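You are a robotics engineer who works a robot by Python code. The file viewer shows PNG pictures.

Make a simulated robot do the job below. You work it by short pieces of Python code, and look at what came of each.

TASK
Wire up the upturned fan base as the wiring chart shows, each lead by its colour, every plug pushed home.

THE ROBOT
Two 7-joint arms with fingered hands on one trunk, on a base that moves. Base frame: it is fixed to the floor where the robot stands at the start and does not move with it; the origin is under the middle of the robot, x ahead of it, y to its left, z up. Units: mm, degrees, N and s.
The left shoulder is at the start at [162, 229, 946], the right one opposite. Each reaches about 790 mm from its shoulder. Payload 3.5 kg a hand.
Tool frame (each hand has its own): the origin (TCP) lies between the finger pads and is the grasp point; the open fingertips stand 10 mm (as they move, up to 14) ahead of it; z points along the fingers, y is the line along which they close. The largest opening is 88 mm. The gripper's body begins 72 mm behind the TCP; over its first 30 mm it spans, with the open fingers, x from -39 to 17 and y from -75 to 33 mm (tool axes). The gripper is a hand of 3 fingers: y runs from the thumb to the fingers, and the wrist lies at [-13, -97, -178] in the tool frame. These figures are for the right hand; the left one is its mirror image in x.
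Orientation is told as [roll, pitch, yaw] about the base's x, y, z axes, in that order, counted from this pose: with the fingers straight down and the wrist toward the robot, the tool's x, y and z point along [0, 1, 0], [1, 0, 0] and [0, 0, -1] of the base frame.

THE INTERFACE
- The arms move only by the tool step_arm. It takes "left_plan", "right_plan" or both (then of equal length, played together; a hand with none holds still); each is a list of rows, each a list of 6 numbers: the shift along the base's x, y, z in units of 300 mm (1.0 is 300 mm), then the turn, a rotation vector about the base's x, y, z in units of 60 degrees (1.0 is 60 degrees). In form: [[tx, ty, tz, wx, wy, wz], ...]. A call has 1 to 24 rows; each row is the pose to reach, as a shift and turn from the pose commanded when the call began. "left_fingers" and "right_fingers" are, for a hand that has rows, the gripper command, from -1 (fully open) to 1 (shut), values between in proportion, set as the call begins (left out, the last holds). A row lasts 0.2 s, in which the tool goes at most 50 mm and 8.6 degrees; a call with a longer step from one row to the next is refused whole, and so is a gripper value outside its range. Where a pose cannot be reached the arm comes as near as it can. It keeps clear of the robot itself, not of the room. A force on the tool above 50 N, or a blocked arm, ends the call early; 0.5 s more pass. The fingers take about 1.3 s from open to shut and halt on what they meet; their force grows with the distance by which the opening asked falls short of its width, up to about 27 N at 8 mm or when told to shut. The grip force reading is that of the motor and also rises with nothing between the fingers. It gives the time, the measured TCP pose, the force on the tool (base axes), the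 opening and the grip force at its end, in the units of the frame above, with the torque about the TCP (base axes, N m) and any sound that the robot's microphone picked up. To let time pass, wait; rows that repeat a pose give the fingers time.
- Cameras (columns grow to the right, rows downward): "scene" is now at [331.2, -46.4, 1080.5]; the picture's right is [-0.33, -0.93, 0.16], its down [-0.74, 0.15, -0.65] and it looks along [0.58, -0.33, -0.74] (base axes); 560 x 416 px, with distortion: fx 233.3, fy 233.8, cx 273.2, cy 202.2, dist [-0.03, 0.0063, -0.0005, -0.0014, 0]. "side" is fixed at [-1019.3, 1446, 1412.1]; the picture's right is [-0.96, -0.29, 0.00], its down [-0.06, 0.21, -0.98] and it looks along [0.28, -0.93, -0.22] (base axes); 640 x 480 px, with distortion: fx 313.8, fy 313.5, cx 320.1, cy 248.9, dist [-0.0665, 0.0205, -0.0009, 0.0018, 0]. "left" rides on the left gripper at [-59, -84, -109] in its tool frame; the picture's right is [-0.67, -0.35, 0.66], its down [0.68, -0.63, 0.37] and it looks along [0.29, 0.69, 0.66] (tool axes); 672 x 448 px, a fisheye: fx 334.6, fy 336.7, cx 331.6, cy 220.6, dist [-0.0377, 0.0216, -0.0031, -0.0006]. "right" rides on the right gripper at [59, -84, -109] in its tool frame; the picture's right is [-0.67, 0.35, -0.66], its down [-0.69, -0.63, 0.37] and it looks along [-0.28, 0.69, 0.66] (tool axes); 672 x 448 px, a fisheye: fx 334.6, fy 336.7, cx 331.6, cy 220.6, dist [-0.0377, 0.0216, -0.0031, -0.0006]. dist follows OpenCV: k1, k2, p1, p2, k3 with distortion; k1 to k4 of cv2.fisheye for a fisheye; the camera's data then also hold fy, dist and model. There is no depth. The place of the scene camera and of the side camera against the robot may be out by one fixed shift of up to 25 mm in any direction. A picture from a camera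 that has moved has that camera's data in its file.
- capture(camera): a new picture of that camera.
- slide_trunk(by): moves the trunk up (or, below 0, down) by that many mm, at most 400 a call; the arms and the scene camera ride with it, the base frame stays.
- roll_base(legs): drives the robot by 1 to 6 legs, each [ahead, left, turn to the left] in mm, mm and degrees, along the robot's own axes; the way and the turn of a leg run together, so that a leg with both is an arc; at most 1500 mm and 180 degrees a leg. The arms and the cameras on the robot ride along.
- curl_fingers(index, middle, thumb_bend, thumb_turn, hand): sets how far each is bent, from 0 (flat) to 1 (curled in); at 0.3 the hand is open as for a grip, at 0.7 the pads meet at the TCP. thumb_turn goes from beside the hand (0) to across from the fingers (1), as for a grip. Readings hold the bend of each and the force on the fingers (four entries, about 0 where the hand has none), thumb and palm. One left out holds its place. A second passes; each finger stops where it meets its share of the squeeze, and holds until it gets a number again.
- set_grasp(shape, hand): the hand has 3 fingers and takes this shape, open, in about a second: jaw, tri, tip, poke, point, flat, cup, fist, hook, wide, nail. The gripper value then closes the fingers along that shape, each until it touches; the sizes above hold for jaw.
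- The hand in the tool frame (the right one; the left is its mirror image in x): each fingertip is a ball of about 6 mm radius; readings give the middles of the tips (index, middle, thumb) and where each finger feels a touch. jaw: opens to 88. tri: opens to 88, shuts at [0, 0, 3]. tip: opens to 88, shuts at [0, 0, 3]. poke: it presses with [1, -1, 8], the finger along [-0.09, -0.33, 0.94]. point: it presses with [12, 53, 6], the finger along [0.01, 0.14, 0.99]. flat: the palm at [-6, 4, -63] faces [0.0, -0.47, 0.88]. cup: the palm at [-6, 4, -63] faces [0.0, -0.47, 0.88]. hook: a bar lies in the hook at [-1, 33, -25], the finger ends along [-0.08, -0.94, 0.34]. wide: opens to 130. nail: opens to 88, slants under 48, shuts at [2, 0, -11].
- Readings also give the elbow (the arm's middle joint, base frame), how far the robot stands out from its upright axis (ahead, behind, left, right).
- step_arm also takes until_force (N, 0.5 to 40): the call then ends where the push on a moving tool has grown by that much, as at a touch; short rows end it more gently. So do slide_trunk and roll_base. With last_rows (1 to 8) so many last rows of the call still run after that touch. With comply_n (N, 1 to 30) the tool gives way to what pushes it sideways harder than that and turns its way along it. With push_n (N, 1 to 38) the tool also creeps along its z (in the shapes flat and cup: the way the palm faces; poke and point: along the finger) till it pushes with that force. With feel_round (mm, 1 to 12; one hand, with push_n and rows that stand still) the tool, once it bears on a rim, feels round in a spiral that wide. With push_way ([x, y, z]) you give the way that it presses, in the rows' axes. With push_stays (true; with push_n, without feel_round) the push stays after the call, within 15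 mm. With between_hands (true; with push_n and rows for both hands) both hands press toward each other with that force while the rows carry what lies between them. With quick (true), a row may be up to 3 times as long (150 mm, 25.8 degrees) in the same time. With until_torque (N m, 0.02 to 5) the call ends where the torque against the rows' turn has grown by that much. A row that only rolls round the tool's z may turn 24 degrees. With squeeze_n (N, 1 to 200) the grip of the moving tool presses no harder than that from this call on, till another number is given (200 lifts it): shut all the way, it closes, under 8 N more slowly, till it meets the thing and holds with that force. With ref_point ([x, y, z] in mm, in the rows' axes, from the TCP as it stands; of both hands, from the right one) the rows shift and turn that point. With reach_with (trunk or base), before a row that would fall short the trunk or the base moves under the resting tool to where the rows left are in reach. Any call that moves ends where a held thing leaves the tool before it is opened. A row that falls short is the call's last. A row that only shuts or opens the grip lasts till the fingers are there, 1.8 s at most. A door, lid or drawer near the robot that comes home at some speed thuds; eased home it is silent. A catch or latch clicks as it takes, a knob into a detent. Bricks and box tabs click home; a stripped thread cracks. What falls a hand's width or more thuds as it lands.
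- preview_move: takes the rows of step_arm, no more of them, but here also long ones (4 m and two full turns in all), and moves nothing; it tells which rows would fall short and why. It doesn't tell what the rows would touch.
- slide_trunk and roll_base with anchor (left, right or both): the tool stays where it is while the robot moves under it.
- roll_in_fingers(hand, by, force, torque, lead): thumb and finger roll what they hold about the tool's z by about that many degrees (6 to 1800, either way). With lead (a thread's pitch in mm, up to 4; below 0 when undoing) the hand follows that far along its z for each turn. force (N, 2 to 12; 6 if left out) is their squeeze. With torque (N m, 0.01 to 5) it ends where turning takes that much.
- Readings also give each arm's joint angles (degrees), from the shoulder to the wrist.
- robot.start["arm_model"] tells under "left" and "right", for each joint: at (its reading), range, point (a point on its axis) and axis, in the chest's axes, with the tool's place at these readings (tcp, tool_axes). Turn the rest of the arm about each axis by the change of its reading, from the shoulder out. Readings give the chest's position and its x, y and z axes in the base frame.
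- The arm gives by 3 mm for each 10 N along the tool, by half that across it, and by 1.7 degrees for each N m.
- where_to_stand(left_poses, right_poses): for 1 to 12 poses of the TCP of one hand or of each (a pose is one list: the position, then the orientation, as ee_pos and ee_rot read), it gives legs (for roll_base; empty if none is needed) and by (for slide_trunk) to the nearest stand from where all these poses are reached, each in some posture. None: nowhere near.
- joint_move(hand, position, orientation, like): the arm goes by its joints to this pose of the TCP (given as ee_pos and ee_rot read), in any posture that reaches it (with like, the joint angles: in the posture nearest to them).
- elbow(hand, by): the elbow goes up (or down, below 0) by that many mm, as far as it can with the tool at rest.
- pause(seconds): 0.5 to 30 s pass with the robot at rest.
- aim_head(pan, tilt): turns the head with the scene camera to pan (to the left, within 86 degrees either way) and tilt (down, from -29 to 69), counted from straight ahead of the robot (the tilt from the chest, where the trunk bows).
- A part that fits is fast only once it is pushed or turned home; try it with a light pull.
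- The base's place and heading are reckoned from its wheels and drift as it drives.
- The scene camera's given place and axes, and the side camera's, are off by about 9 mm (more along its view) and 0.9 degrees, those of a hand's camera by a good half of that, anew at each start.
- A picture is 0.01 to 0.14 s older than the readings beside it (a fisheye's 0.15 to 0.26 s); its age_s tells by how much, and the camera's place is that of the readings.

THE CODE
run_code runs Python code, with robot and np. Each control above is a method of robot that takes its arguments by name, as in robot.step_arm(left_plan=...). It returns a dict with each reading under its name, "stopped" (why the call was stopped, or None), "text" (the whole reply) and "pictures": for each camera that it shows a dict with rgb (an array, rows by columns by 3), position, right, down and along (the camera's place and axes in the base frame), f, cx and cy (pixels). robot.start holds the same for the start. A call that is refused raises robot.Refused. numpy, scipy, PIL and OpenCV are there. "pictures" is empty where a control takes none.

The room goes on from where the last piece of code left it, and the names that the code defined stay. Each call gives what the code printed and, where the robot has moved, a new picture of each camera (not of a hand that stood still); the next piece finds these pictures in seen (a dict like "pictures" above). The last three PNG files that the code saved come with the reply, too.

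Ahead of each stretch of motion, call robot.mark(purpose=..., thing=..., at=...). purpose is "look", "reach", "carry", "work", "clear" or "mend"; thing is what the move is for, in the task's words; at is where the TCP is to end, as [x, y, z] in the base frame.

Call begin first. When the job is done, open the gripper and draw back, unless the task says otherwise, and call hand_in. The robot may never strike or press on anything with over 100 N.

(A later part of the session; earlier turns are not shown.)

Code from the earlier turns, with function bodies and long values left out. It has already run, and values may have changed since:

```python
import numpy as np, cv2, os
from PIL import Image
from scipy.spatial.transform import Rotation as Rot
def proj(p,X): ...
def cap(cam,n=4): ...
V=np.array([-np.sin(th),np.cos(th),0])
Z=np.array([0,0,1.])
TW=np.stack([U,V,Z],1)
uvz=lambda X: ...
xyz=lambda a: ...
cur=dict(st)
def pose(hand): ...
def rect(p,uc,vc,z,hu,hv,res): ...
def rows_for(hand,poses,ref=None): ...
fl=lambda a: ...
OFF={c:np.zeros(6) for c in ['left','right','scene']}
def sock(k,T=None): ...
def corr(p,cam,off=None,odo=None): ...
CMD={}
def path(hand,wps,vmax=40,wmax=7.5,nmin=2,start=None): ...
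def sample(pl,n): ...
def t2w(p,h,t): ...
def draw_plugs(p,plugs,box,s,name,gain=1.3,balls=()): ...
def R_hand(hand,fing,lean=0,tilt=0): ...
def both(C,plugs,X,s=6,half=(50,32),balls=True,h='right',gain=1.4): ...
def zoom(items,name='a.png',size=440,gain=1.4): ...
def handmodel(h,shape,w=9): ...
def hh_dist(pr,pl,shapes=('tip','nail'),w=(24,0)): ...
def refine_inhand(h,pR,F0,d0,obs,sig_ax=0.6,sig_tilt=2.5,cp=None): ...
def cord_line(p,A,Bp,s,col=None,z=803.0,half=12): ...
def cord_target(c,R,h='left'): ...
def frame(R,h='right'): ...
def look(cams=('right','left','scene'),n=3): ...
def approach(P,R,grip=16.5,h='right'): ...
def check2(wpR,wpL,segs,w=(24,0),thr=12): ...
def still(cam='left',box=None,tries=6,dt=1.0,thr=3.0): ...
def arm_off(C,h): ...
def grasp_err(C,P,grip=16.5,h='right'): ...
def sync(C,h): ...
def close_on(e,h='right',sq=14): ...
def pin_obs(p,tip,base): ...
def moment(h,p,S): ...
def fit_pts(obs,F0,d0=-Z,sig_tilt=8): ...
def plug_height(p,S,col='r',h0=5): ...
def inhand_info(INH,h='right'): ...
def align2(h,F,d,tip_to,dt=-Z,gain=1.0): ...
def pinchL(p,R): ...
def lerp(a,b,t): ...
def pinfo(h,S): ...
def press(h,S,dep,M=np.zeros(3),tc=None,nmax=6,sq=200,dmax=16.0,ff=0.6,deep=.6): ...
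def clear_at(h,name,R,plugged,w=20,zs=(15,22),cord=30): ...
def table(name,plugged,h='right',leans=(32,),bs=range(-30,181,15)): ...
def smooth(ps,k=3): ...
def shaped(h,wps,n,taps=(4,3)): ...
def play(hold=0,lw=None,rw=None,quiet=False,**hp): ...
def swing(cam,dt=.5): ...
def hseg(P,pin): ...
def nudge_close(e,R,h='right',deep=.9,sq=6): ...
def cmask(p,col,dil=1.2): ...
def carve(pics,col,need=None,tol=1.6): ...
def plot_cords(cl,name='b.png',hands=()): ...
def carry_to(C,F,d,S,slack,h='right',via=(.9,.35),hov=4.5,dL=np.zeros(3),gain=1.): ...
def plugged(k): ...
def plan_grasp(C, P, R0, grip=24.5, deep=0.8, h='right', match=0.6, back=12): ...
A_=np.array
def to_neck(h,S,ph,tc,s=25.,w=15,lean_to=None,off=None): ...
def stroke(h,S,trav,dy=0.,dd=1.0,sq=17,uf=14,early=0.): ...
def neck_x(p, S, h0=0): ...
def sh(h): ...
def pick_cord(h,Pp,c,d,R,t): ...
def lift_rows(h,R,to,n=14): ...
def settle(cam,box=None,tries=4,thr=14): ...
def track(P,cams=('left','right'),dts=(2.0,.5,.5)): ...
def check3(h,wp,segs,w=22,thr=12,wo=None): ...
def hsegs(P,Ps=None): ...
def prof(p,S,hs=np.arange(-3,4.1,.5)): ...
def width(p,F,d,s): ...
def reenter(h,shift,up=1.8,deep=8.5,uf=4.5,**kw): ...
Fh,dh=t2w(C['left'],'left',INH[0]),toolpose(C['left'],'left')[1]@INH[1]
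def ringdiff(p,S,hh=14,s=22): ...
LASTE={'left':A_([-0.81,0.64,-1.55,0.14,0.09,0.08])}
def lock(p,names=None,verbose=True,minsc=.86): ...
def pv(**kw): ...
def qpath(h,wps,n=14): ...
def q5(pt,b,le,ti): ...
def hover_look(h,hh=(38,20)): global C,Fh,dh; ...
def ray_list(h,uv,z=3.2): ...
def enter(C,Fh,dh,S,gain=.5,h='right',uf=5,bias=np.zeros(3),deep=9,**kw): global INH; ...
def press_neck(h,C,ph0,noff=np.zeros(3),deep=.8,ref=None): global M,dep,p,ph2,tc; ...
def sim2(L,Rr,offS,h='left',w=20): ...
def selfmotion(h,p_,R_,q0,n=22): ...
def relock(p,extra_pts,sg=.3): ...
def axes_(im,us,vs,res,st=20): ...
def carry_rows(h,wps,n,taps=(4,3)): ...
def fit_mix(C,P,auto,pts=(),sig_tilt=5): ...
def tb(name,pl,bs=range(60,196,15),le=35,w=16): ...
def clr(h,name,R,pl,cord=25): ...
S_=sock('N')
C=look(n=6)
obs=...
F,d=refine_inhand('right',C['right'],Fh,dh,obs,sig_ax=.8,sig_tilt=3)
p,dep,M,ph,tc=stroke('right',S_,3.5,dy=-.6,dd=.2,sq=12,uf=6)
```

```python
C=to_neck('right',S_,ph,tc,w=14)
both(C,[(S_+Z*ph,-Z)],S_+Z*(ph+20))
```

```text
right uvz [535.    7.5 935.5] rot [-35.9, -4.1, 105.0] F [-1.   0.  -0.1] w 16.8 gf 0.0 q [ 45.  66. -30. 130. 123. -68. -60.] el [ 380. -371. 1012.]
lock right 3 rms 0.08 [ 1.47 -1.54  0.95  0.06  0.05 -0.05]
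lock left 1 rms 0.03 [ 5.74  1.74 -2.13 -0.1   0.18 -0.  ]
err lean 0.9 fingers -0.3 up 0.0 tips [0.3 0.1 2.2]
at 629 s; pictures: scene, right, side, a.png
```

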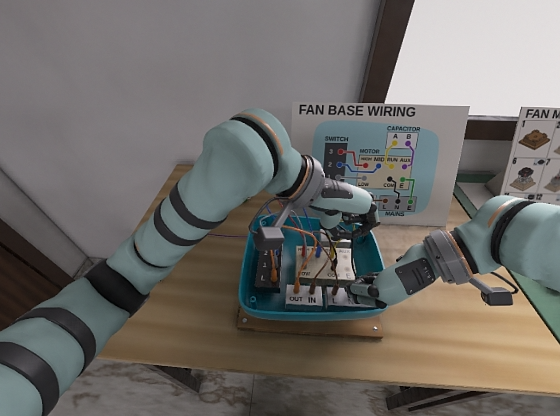

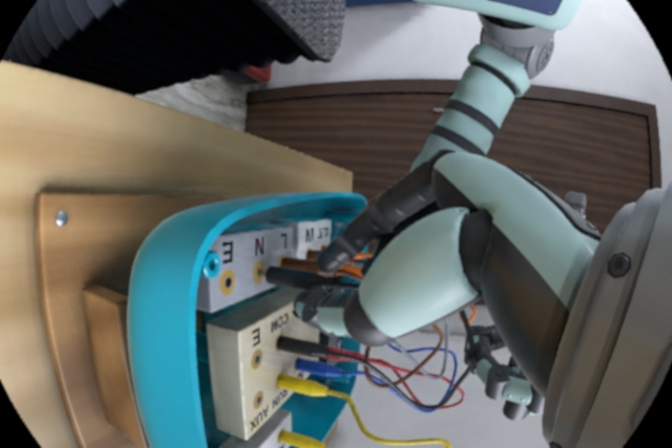

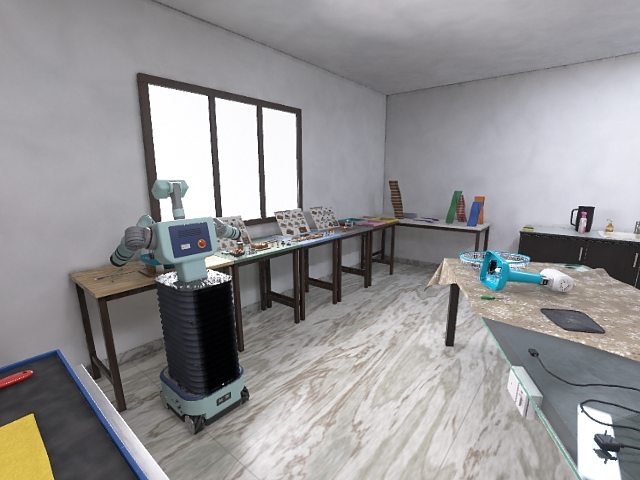

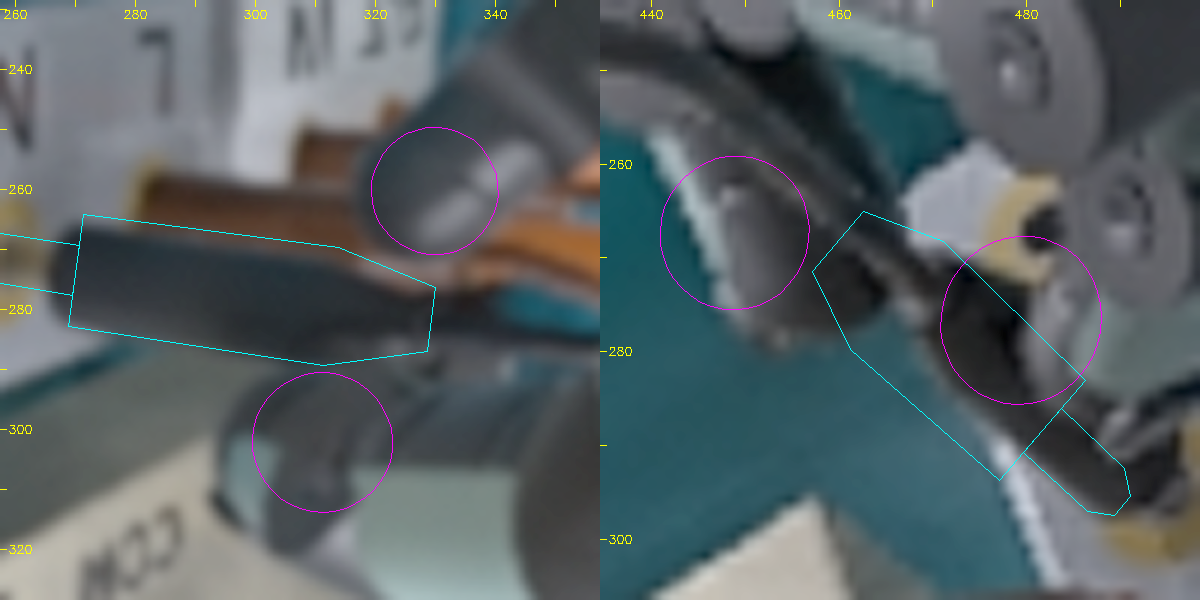

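```python
press_neck('right',C,ph,deep=.75,ref='L')
```

```text
err lean 0.9 fingers -0.3 up 0.0 tips [0.3 0.1 2.2]
{'grip_width': 8.5, 'grip_force': 6.1, 'finger forces': [4.1, 0.1, 0.1, 0.0, 3.9, 0.0], 'fingertips': [[3.0, 6.8, 3.7], [-6.9, -3.1, -43.5], [0.3, -8.5, 2.8]], 'touch': [[1.0, 3.7, 4.3], None, [0.4, -4.4, 2.9]]}
   depth 0.7 ph 6.5 TC deep 0.8 y 0.3 | tips deep -0.3 y -0.4 z 30.2 dz 1.3 | F deep 0.2 y 0.2 | M deep 14 y -45
stopped in row 5 (right hand): the force [532.7   6.9 927.6] F [-4.8 -2.9 -0.7] [6.7, 0.0, 0.0, 0.0, 4.4, 0.0] [[0.0, 2.6, 4.1], None, [-0.4, -0.6, 2.9]] 631.9
   depth 6.9 ph 5.0 TC deep -1.9 y 0.6 | tips deep -4.1 y 0.0 z 25.2 dz 0.8 | F deep -5.5 y 0.6 | M deep -148 y 13
[(-1.5, (131, 129, 127)), (-1.0, (130, 123, 109)), (-0.5, (129, 117, 92)), (0.0, (126, 111, 80)), (0.5, (117, 103, 74)), (1.0, (101, 90, 69)), (1.5, (77, 71, 57)), (2.0, (60, 56, 49)), (2.5, (59, 57, 51))]
[(-1.5, (110, 109, 109)), (-1.0, (109, 105, 97)), (-0.5, (105, 96, 80)), (0.0, (95, 81, 60)), (0.5, (80, 63, 40)), (1.0, (69, 48, 27)), (1.5, (63, 41, 23)), (2.0, (62, 38, 22)), (2.5, (62, 37, 23))]
box (250, 232) scale 6.0 at x 0
box (255, 256) scale 13.64 at x 600
at 632 s; pictures: scene, right, side, a.png
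```

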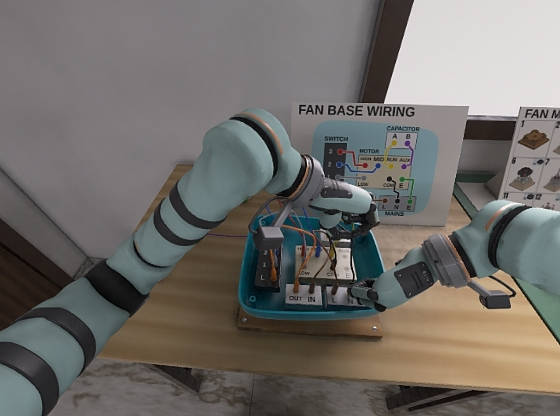

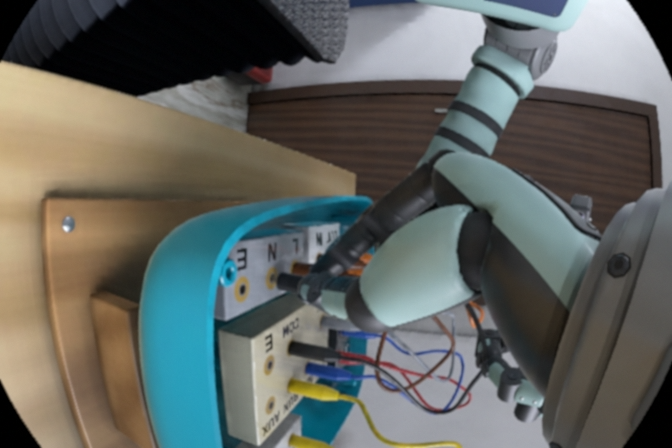

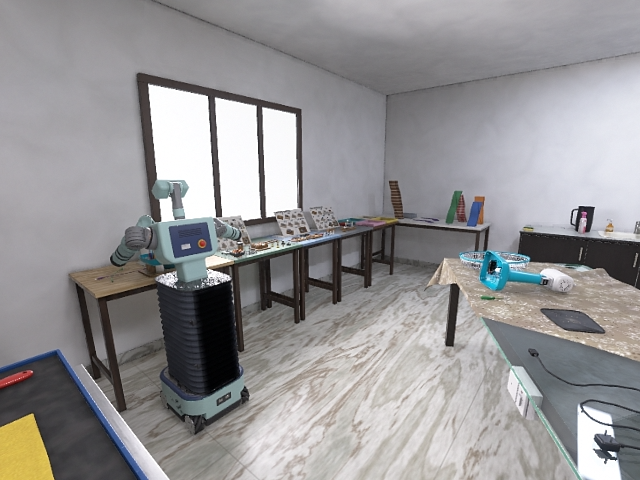

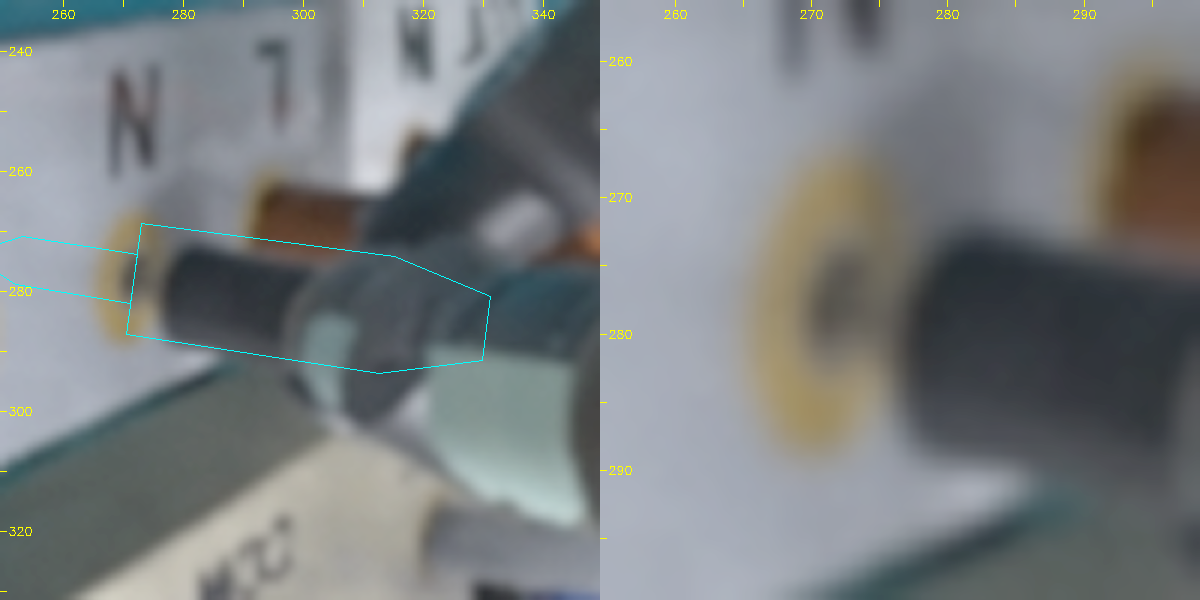

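```python
robot.mark(purpose='mend',thing='regrip the black plug in socket N',at=fl(S_+Z*33))
ph=5.0
cur['right_force']=fl(A_(cur['right_force'])*.6)
C=to_neck('right',S_,ph,tc,w=14,off=-frame(pose('right')[1])[0]*.4)
C['left']=corr(cap('left',4),'left',OFF['left']+LASTE['left'])
print(LASTE)
both(C,[(S_+Z*ph,-Z)],S_+Z*(ph+20))
```

```text
right uvz [536.3   9.2 932.7] rot [-35.9, -4.1, 105.0] F [-0.2  0.4 -0.2] w 16.2 gf 0.1 q [ 46.  66. -30. 130. 123. -68. -60.] el [ 382. -370. 1012.]
lock right 3 rms 0.03 [ 1.64 -0.72  1.39  0.03  0.03  0.  ]
lock left 0 rms 0.00 [ 1.41 -0.25 -0.63 -0.04  0.07 -0.02]
err lean 2.2 fingers -0.3 up -0.3 tips [-0.1 -0.6  2. ]
{'left': array([ 1.41205202, -0.25199194, -0.63116987, -0.03558954,  0.06718807,
       -0.01706779]), 'right': array([ 1.64226249, -0.71653834,  1.38666876,  0.03120677,  0.03429494,
        0.00315673]), 'scene': array([ 0.94872525,  0.61209106,  0.21824372, -0.04171661,  0.10001636,
        0.03691841])}
at 634 s; pictures: scene, right, side, a.png
```

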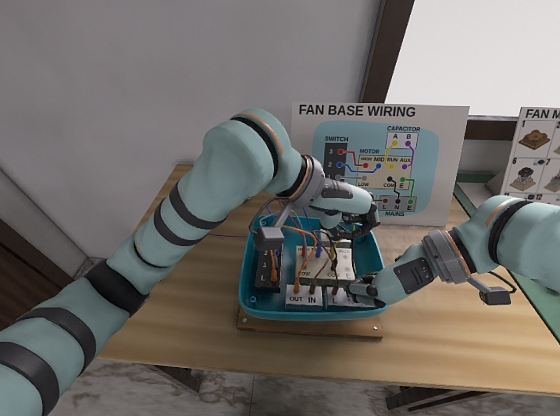

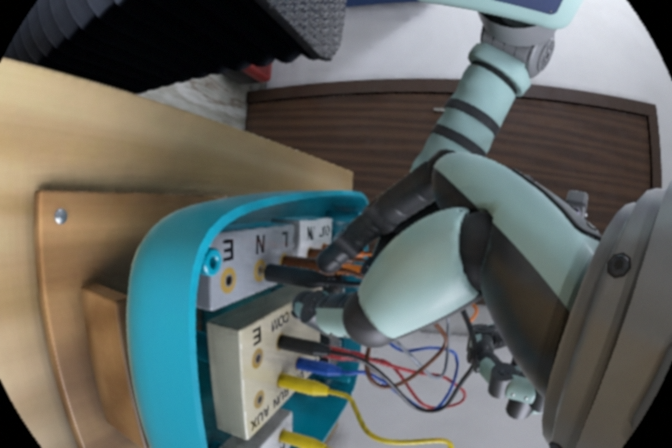

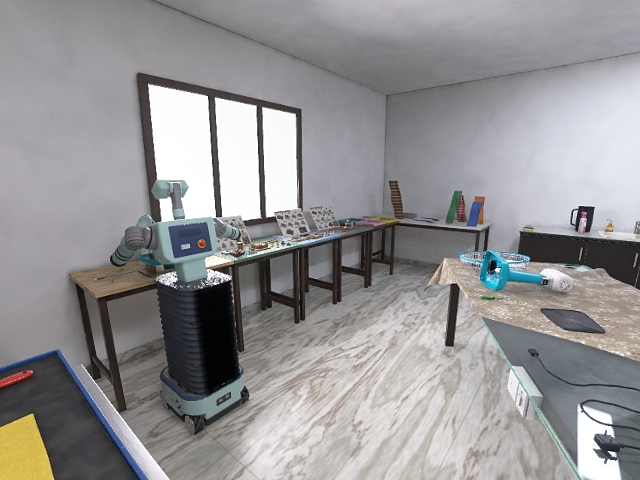

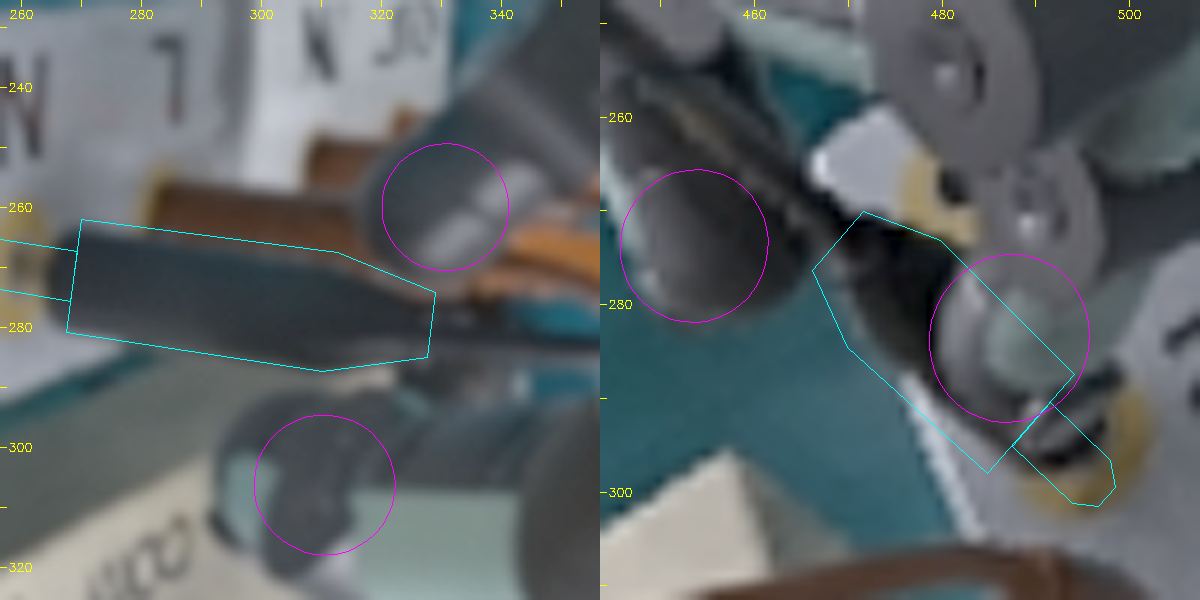

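```python
C['left']=corr(cap('left',6),'left',OFF['left']+A_([-0.07,-0.12,0.07,-0.03,0.02,-0.01]))
C['right']=lock(corr(cap('right',6),'right'))
print(C['right']['det'], proj(C['right'],S_))
tips=t2w(C['right'],'right',cur['right_fingertips'])
ims=[]
for c,hh in (('right',45),('left',28)):
    cc=proj(C[c],S_+Z*(ph+14)); x0,y0=int(cc[0]-hh),int(cc[1]-hh)
    ims.append(cv2.resize(draw_plugs(C[c],[(S_+Z*ph,-Z)],(x0,y0,x0+2*hh,y0+2*hh),800/(2*hh),None,2.2,balls=tips),(800,800)))
Image.fromarray(np.hstack(ims)).save('a.png')
```

```text
lock right 3 rms 0.04 [ 1.66 -0.72  1.37  0.03  0.03  0.01]
{'AUX': array([259.28486599, 399.03656261]), 'ME': array([257.60719863, 358.01907639]), 'E': array([228.42812917, 280.08827844])} [259.86668906 270.17703339]
at 634 s; pictures: a.png
```

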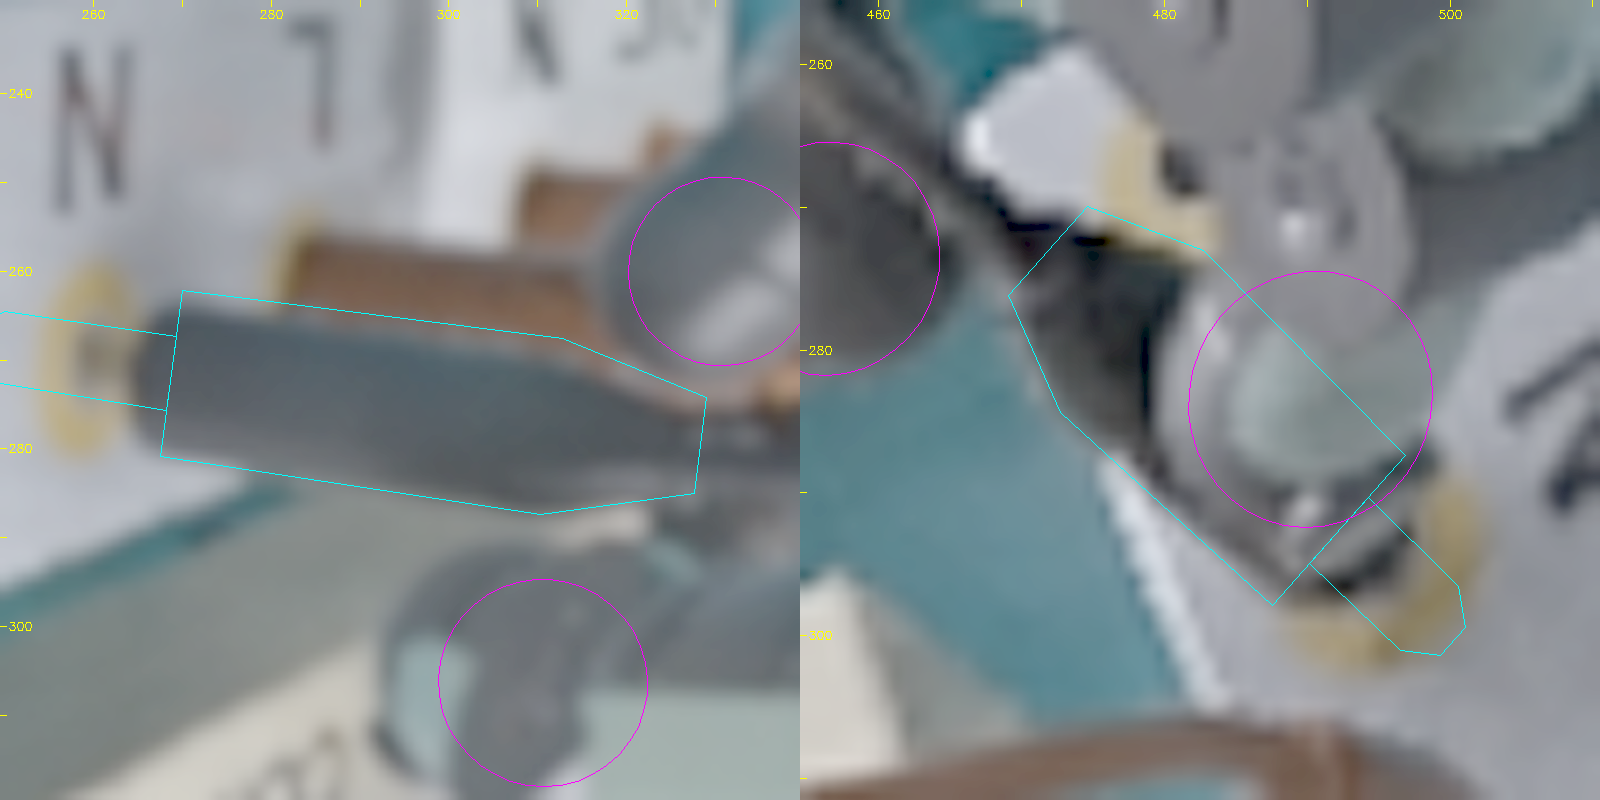

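```python
e=grasp_err(C,(S_+Z*ph,-Z),25,'right'); Rn=pose('right')[1]; hl,y=frame(Rn,'right')
nudge_close(e,Rn,'right',deep=1.55)
p,dep,M,ph2,tc=pinfo('right',S_)
both({'right':p,'left':C['left']},[(S_+Z*ph,-Z)],S_+Z*(ph+20))
```

```text
err lean 2.2 fingers -0.3 up -0.3 tips [-0.1 -0.6  2. ]
{'grip_width': 4.0, 'grip_force': 3.5, 'finger forces': [3.9, 0.0, 0.0, 0.0, 1.9, 0.1], 'fingertips': [[1.6, 5.9, 4.1], [-6.7, -2.9, -44.7], [-0.4, -9.9, 2.0]], 'touch': [[2.4, 2.2, 3.5], None, [0.5, -5.5, 3.2]]}
   depth 1.4 ph 5.0 TC deep 2.2 y 0.9 | tips deep 1.9 y -1.1 z 30.1 dz 1.7 | F deep 0.1 y 0.7 | M deep 4 y -6
at 636 s; pictures: scene, right, side, a.png
```

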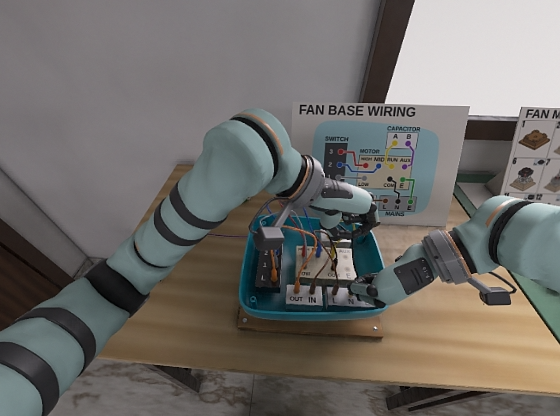

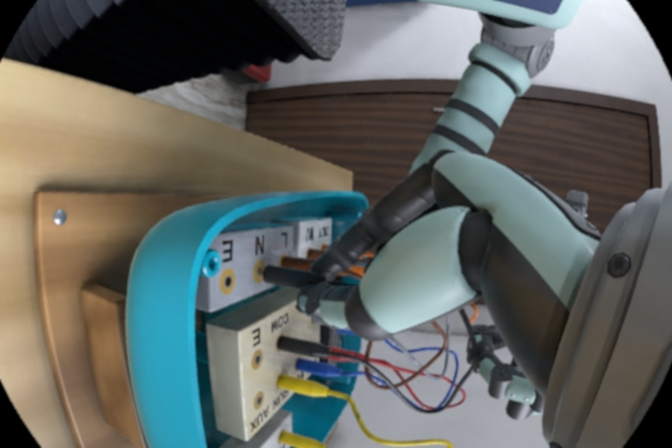

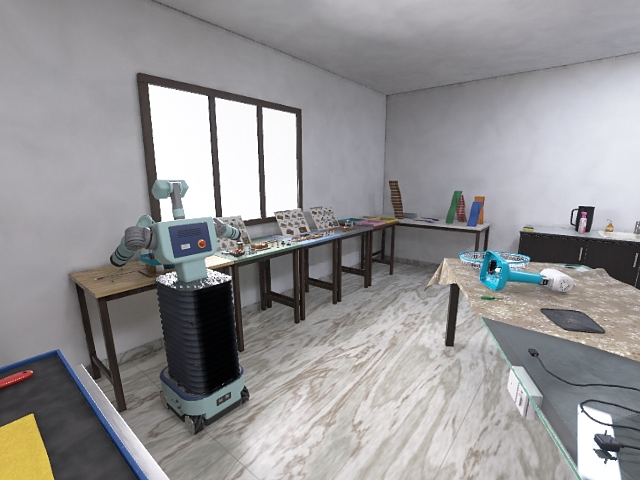

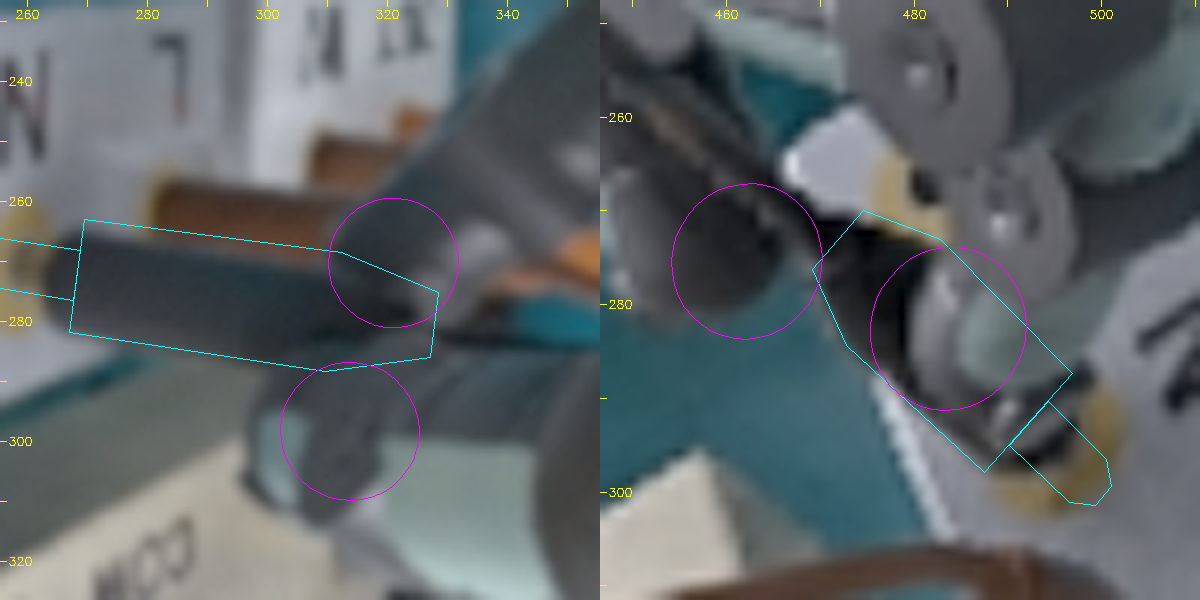

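```python
robot.mark(purpose='work',thing='push the black plug home in socket N',at=fl(pose('right')[0]-Z*6))
p,dep,M,ph2,tc=stroke('right',S_,ph+7,dy=-.3,dd=.5,early=-.6,sq=17,uf=13)
prof(p,S_,np.arange(-1.5,2.6,.5)); prof(p,sock('L'),np.arange(-1.5,2.6,.5))
zoom([(p,S_+Z*15,50,[(S_,-Z)]),(p,S_+Z*3,22,[])],size=600)
```

```text
stopped in row 5 (right hand): the force [533.9   9.5 927.1] F [0.8 3.6 4.8] [18.0, 0.0, 0.0, 0.1, 14.8, 0.0] [[0.9, 2.5, 4.2], None, [0.2, -3.6, 2.0]] 637.7
   depth 7.3 ph 0.9 TC deep 1.2 y 1.3 | tips deep 0.9 y 0.3 z 24.8 dz 2.7 | F deep 2.8 y 2.4 | M deep 121 y 29
[(-1.5, (135, 138, 144)), (-1.0, (128, 127, 125)), (-0.5, (107, 103, 95)), (0.0, (74, 69, 59)), (0.5, (42, 38, 32)), (1.0, (24, 23, 22)), (1.5, (22, 23, 24)), (2.0, (24, 25, 29)), (2.5, (25, 27, 30))]
[(-1.5, (109, 110, 112)), (-1.0, (109, 107, 101)), (-0.5, (105, 98, 84)), (0.0, (94, 83, 65)), (0.5, (81, 66, 46)), (1.0, (67, 51, 31)), (1.5, (59, 41, 25)), (2.0, (58, 37, 24)), (2.5, (60, 38, 26))]
box (248, 229) scale 6.0 at x 0
box (253, 253) scale 13.64 at x 600
at 638 s; pictures: scene, right, side, a.png
```

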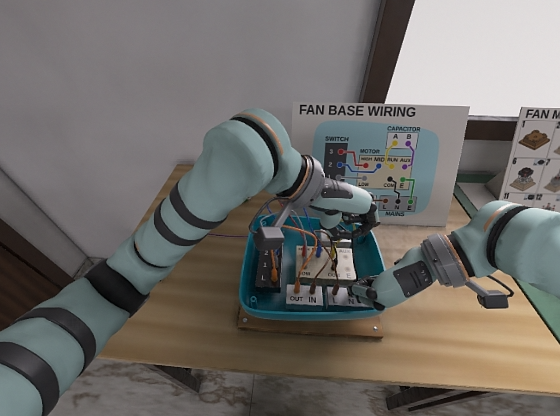

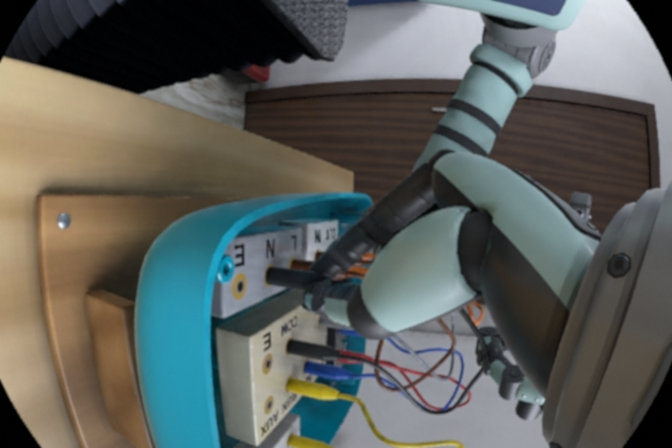

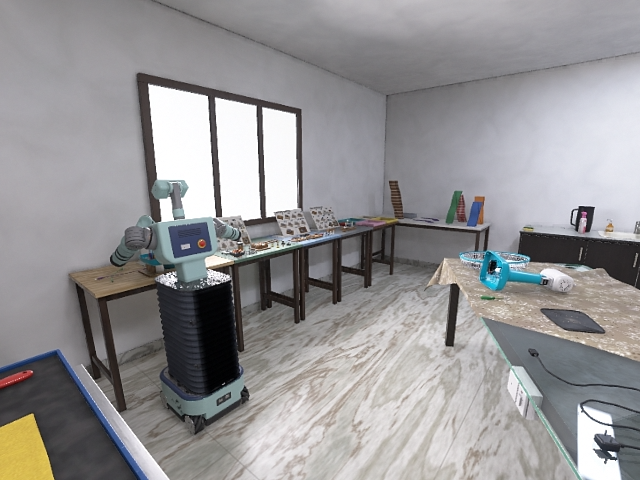

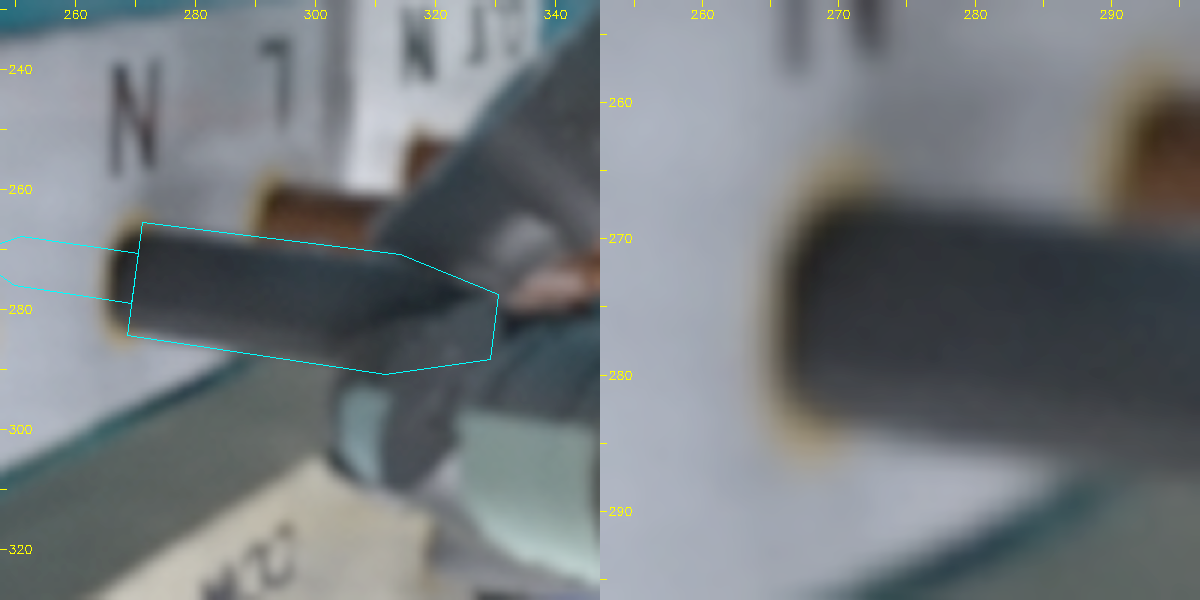

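```python
plugged('N')
```

```text
at 638 s; pictures: none, as the robot has not moved
```

```python
ps=corr(cap('scene',8),'scene',OFF['scene']+LASTE['scene'])
im,us,vs=rect(ps,700,270,803,200,260,.5)
Image.fromarray(axes_(np.clip(im*1.3,0,255).astype(np.uint8).copy(),us,vs,.5)).save('a.png')
Image.fromarray(cv2.resize(ps['rgb'],None,fx=2,fy=2,interpolation=cv2.INTER_CUBIC)).save('b.png')
for n in ['RP','RH','RI','pHw','offS','offL']:
    if n in globals(): print(n,globals()[n] if np.ndim(globals()[n])==1 else Rot.from_matrix(globals()[n]).as_rotvec())
```

```text
RP [ 3.07878573 -0.62504626  0.        ]
RH [ 2.84537546 -0.32418958 -0.04556187]
RI [-0.33302179  2.52955166  0.10181498]
pHw [ 524.67694728 -207.27810356 1056.68569441]
offS [-33.88213314 -28.51675912 108.0095158 ]
at 638 s; pictures: a.png, b.png
```

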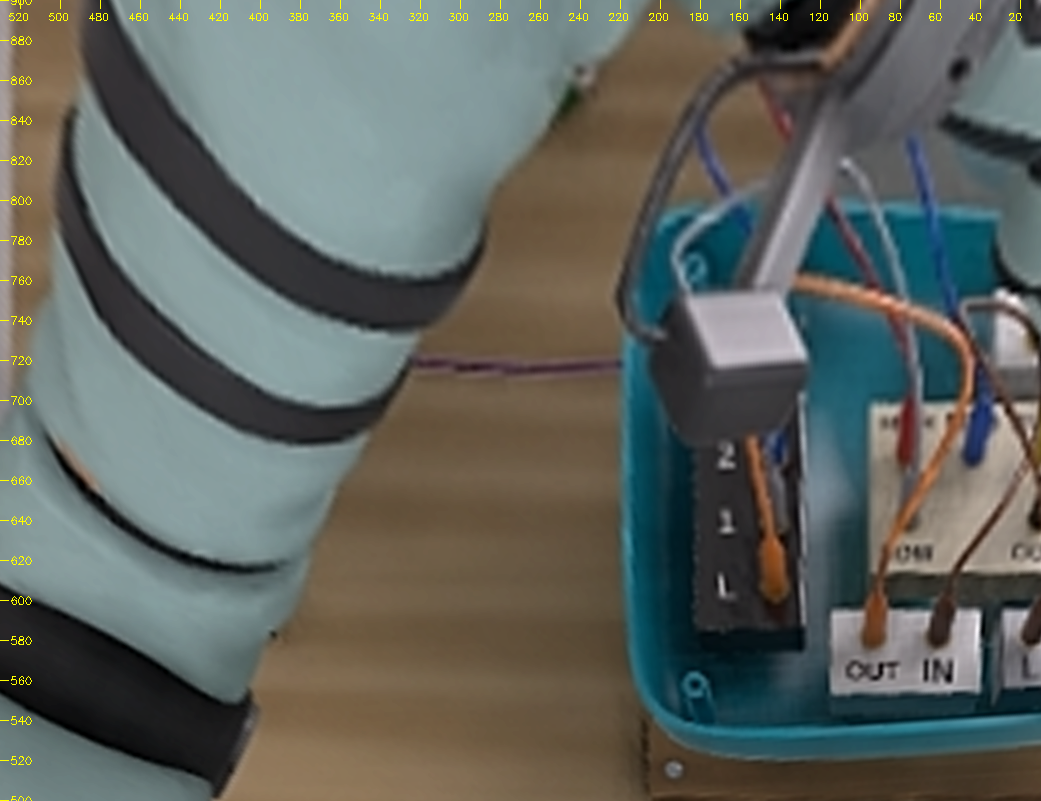

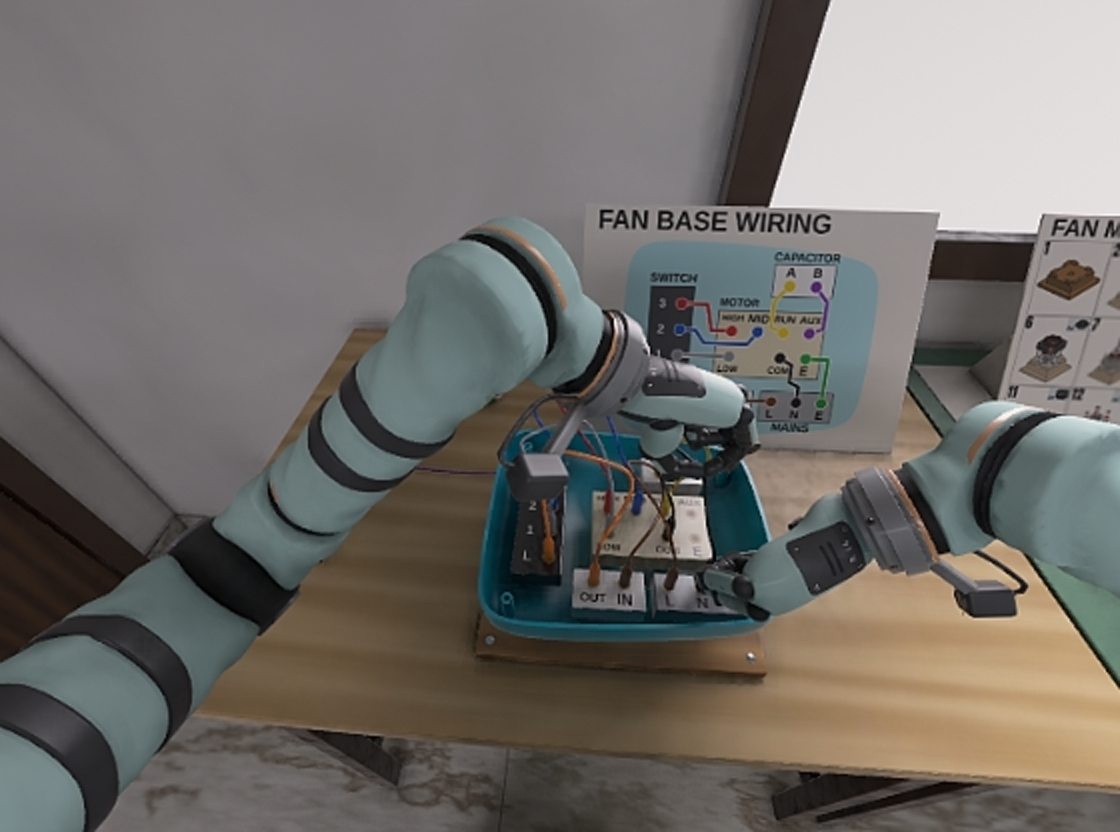

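```python
def tub_clear(h,ps,shape='nail',w=15):
    A,ra,na=handmodel(h,shape,w); A=(ps[0]+A@ps[1].T)@TW
    lo=A_([495,-58,800]); hi=A_([695,198,913]); d=np.linalg.norm(np.maximum(0,np.maximum(lo-A,A-hi)),axis=1)-ra; i=d.argmin(); return round(d[i],1),na[i]
c,dC,t=cord_line(ps,xyz([717,268,803]),xyz([717,368,803]),0); print(uvz(c),t)
pts=[cord_line(ps,xyz([717,220,803]),xyz([717,368,803]),s)[0] for s in (10,25,40,55,70,85)]; print([uvz(q).round(1) for q in pts])
for b in (0,-15,-20,-25,-30):
    R=R_hand('left',b); print(b,tub_clear('left',(cord_target(c,R),R)))
im,us,vs=rect(ps,600,70,912,130,160,.4)
Image.fromarray(axes_(np.clip(im*1.3,0,255).astype(np.uint8).copy(),us,vs,.4)).save('a.png')
# older pictures that show the purple lead's right plug
for n in ('pl','pl2','Lp','L10'):
    q=globals()[n]; print(n,uvz(q['position']).round())
```

```text
[715.49394292 268.         803.        ] 1.5
[array([717.1, 230. , 803. ]), array([716.3, 245. , 803. ]), array([715.7, 260. , 803. ]), array([717.1, 275. , 803. ]), array([716.7, 290. , 803. ]), array([718., 305., 803.])]
0 (np.float64(-14.7), 'cam')
-15 (np.float64(11.3), 'cam')
-20 (np.float64(20.6), 'cam')
-25 (np.float64(30.2), 'cam')
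-30 (np.float64(39.8), 'cam')
pl [549. 336. 940.]
pl2 [549. 335. 913.]
Lp [ 726.  124. 1040.]
L10 [ 655.  379. 1116.]
at 638 s; pictures: a.png
```

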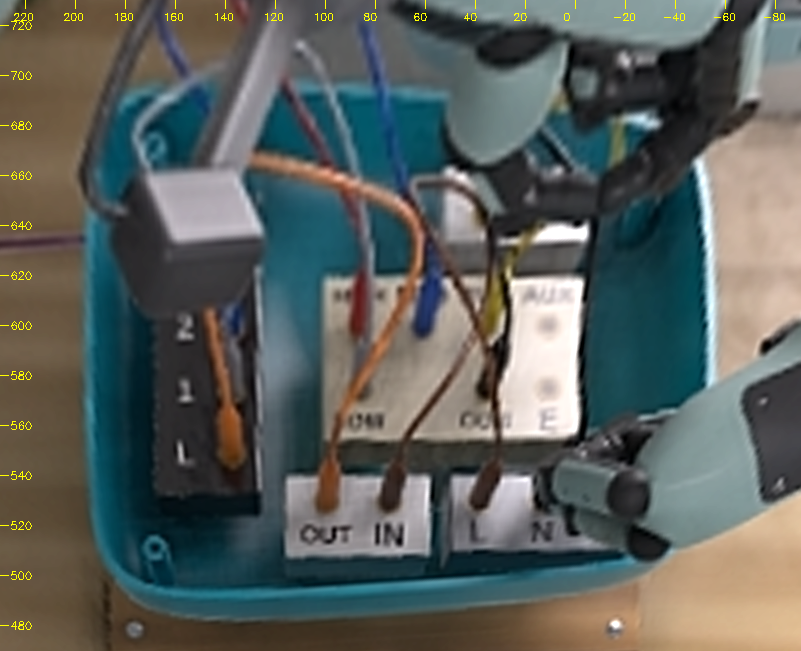

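```python
ims=[]
for n in ('Lp','L10'):
    q=globals()[n]; im,us,vs=rect(q,720,280,803,110,190,.4); ims.append(axes_(np.clip(im*1.3,0,255).astype(np.uint8).copy(),us,vs,.4))
Image.fromarray(np.hstack(ims)).save('a.png')
```

```text
at 638 s; pictures: a.png
```

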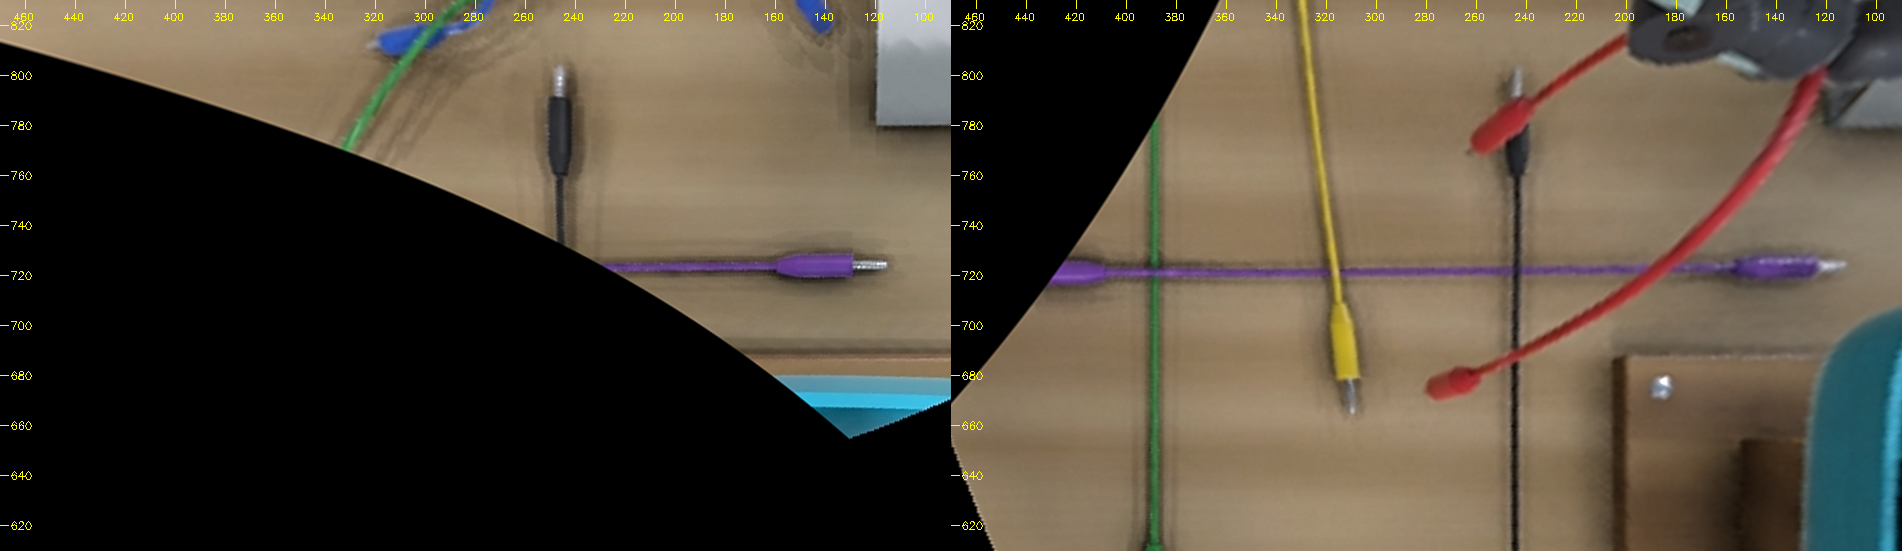

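```python
c=xyz([716.3,255,803]); dC=V.copy(); RP=R_hand('left',-24); hov=cord_target(c,RP)+Z*24
print(tub_clear('left',(cord_target(c,RP),RP)))
CMD.pop('right',None)
pL,RL=CMD.get('left') or pose('left'); pR,RR=pose('right'); hl,y=frame(RR)
RW=R_hand('right',147,34); pW=xyz([548,-85,1005])
wL=[(pL+Z*30,RL),(pL+Z*78+xyz([8,15,0]),R_hand('left',-72,0,14)),(xyz([680,215,1075]),R_hand('left',-38,0,4)),(xyz([714,256,960]),RP),(hov,RP)]
wR=[(pR+Z*10+hl*1,RR),(pR+Z*24+hl*22,RR),(pW,RW)]
rowsL=[(pL,RL)]+sample(path('left',wL,vmax=34),21); rowsR=[(pR,RR)]+sample(path('right',wR,vmax=14),11)
print(len(rowsL))
rr=rowsR+[rowsR[-1]]*(len(rowsL)-len(rowsR))
for a,b in zip(rr,rowsL): print(uvz(b[0]).round(),uvz(a[0]).round(),hh_dist(a,b,('tip','nail'),(18,20)),tub_clear('left',b))
print(robot.preview_move(left_plan=rows_for('left',rowsL,(pL,RL)),right_plan=rows_for('right',rr,(pR,RR)))['text'].split('\n')[0])
```

```text
(np.float64(15.2), 'cam')
22
[ 575.   23. 1005.] [534.   9. 927.] (np.float64(32.1), 'wrist', 'ix0') (np.float64(91.7), 'th1')
[ 575.   23. 1015.] [534.   9. 932.] (np.float64(33.1), 'wrist', 'ix0') (np.float64(101.0), 'th1')
[ 577.   25. 1042.] [527.   4. 942.] (np.float64(47.9), 'wrist', 'ix0') (np.float64(128.6), 'th1')
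[ 581.   33. 1068.] [519.  -3. 950.] (np.float64(73.7), 'wrist', 'ix0') (np.float64(155.2), 'th1')
[ 590.   49. 1082.] [520. -14. 957.] (np.float64(98.4), 'wrist', 'ix0') (np.float64(169.7), 'th1')
[ 602.   73. 1082.] [525. -25. 965.] (np.float64(127.7), 'wrist', 'ix0') (np.float64(170.8), 'th1')
[ 616.   97. 1081.] [529. -36. 972.] (np.float64(160.1), 'wrist', 'ix0') (np.float64(170.1), 'th2')
[ 629.  122. 1079.] [533. -47. 980.] (np.float64(192.1), 'palm', 'ix1') (np.float64(169.3), 'th2')
[ 643.  146. 1078.] [538. -59. 987.] (np.float64(221.5), 'md0', 'ix1') (np.float64(168.5), 'th2')
[ 656.  171. 1077.] [542. -70. 995.] (np.float64(253.6), 'md0', 'ix1') (np.float64(167.7), 'th2')
[ 669.  195. 1076.] [ 547.  -81. 1002.] (np.float64(287.9), 'md0', 'ix1') (np.float64(166.9), 'th2')
[ 681.  215. 1067.] [ 548.  -85. 1005.] (np.float64(305.0), 'md0', 'cam') (np.float64(158.9), 'ix1')
[ 689.  226. 1045.] [ 548.  -85. 1005.] (np.float64(300.8), 'md0', 'cam') (np.float64(137.2), 'ix1')
[ 696.  235. 1019.] [ 548.  -85. 1005.] (np.float64(295.3), 'md0', 'cam') (np.float64(114.5), 'ix1')
[704. 244. 994.] [ 548.  -85. 1005.] (np.float64(291.9), 'md0', 'cam') (np.float64(94.6), 'ix2')
[711. 252. 968.] [ 548.  -85. 1005.] (np.float64(289.8), 'md0', 'cam') (np.float64(78.8), 'ix2')
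[714. 256. 941.] [ 548.  -85. 1005.] (np.float64(288.4), 'md0', 'cam') (np.float64(64.5), 'ix2')
[715. 256. 913.] [ 548.  -85. 1005.] (np.float64(287.0), 'md0', 'cam') (np.float64(54.7), 'ix2')
[716. 256. 885.] [ 548.  -85. 1005.] (np.float64(288.0), 'md0', 'cam') (np.float64(50.2), 'palm')
[717. 256. 858.] [ 548.  -85. 1005.] (np.float64(291.1), 'ix1', 'cam') (np.float64(42.5), 'palm')
[718. 256. 830.] [ 548.  -85. 1005.] (np.float64(295.2), 'ix1', 'cam') (np.float64(28.9), 'cam')
[718. 257. 820.] [ 548.  -85. 1005.] (np.float64(297.2), 'ix1', 'cam') (np.float64(23.2), 'cam')
every row is in reach
at 638 s; pictures: scene, side
```

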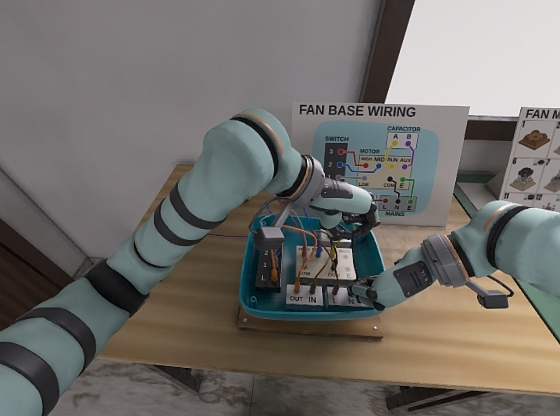

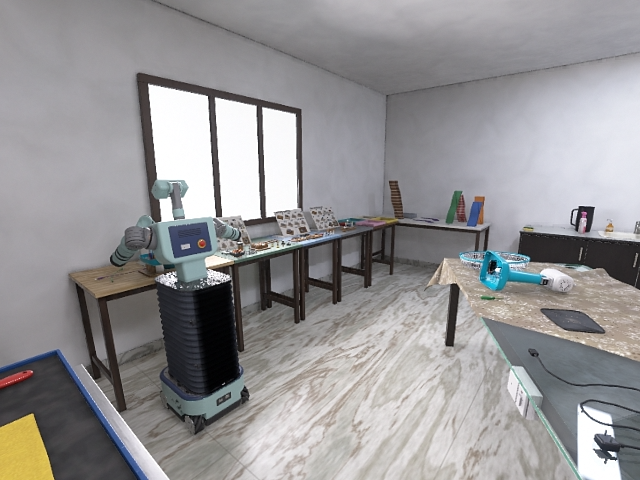

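```python
robot.mark(purpose='clear',thing='black lead',at=fl(pW))
wL1=[(pL+Z*30,RL),(pL+Z*78+xyz([6,10,0]),R_hand('left',-74,0,14))]
rowsL=[(pL,RL)]*2+sample(path('left',wL1,vmax=18),7)
wR1=[(pR+Z*10+hl*1,RR),(pR+Z*24+hl*22,RR),(pW,RW)]
rowsR=[(pR,RR)]*2+sample(path('right',wR1),9)
r=play(left=rowsL,right=rowsR,lw=20,rw=17,squeeze_n=6)
C=look(n=3)
```

```text
left 11 max step 14 mm 1.8 deg
right 11 max step 18 mm 3.4 deg
left uvz [ 581.3   31.5 1079.2] rot [0.2, -13.8, -97.5] F [-0.4  0.   0. ] w 20.4 gf 0.0 q [  79.   23.  -28.  110.  102. -103.   43.] el [ 518.  373. 1034.]
right uvz [ 549.5  -86.  1005. ] rot [-34.1, 0.0, 124.3] F [-0.5 -0.  -0.3] w 16.1 gf 0.0 q [ 52.  77. -24. 115. 164. -99. -78.] el [ 372. -391. 1078.]
lock right 4 rms 0.04 [ 0.56 -0.51  0.54  0.    0.02  0.09]
lock left 2 rms 0.02 [ 0.93 -0.2  -0.75 -0.04  0.05 -0.01]
lock scene 3 rms 0.12 [ 1.07  0.76  0.48 -0.04  0.09  0.03]
at 641 s; pictures: scene, right, left, side
```

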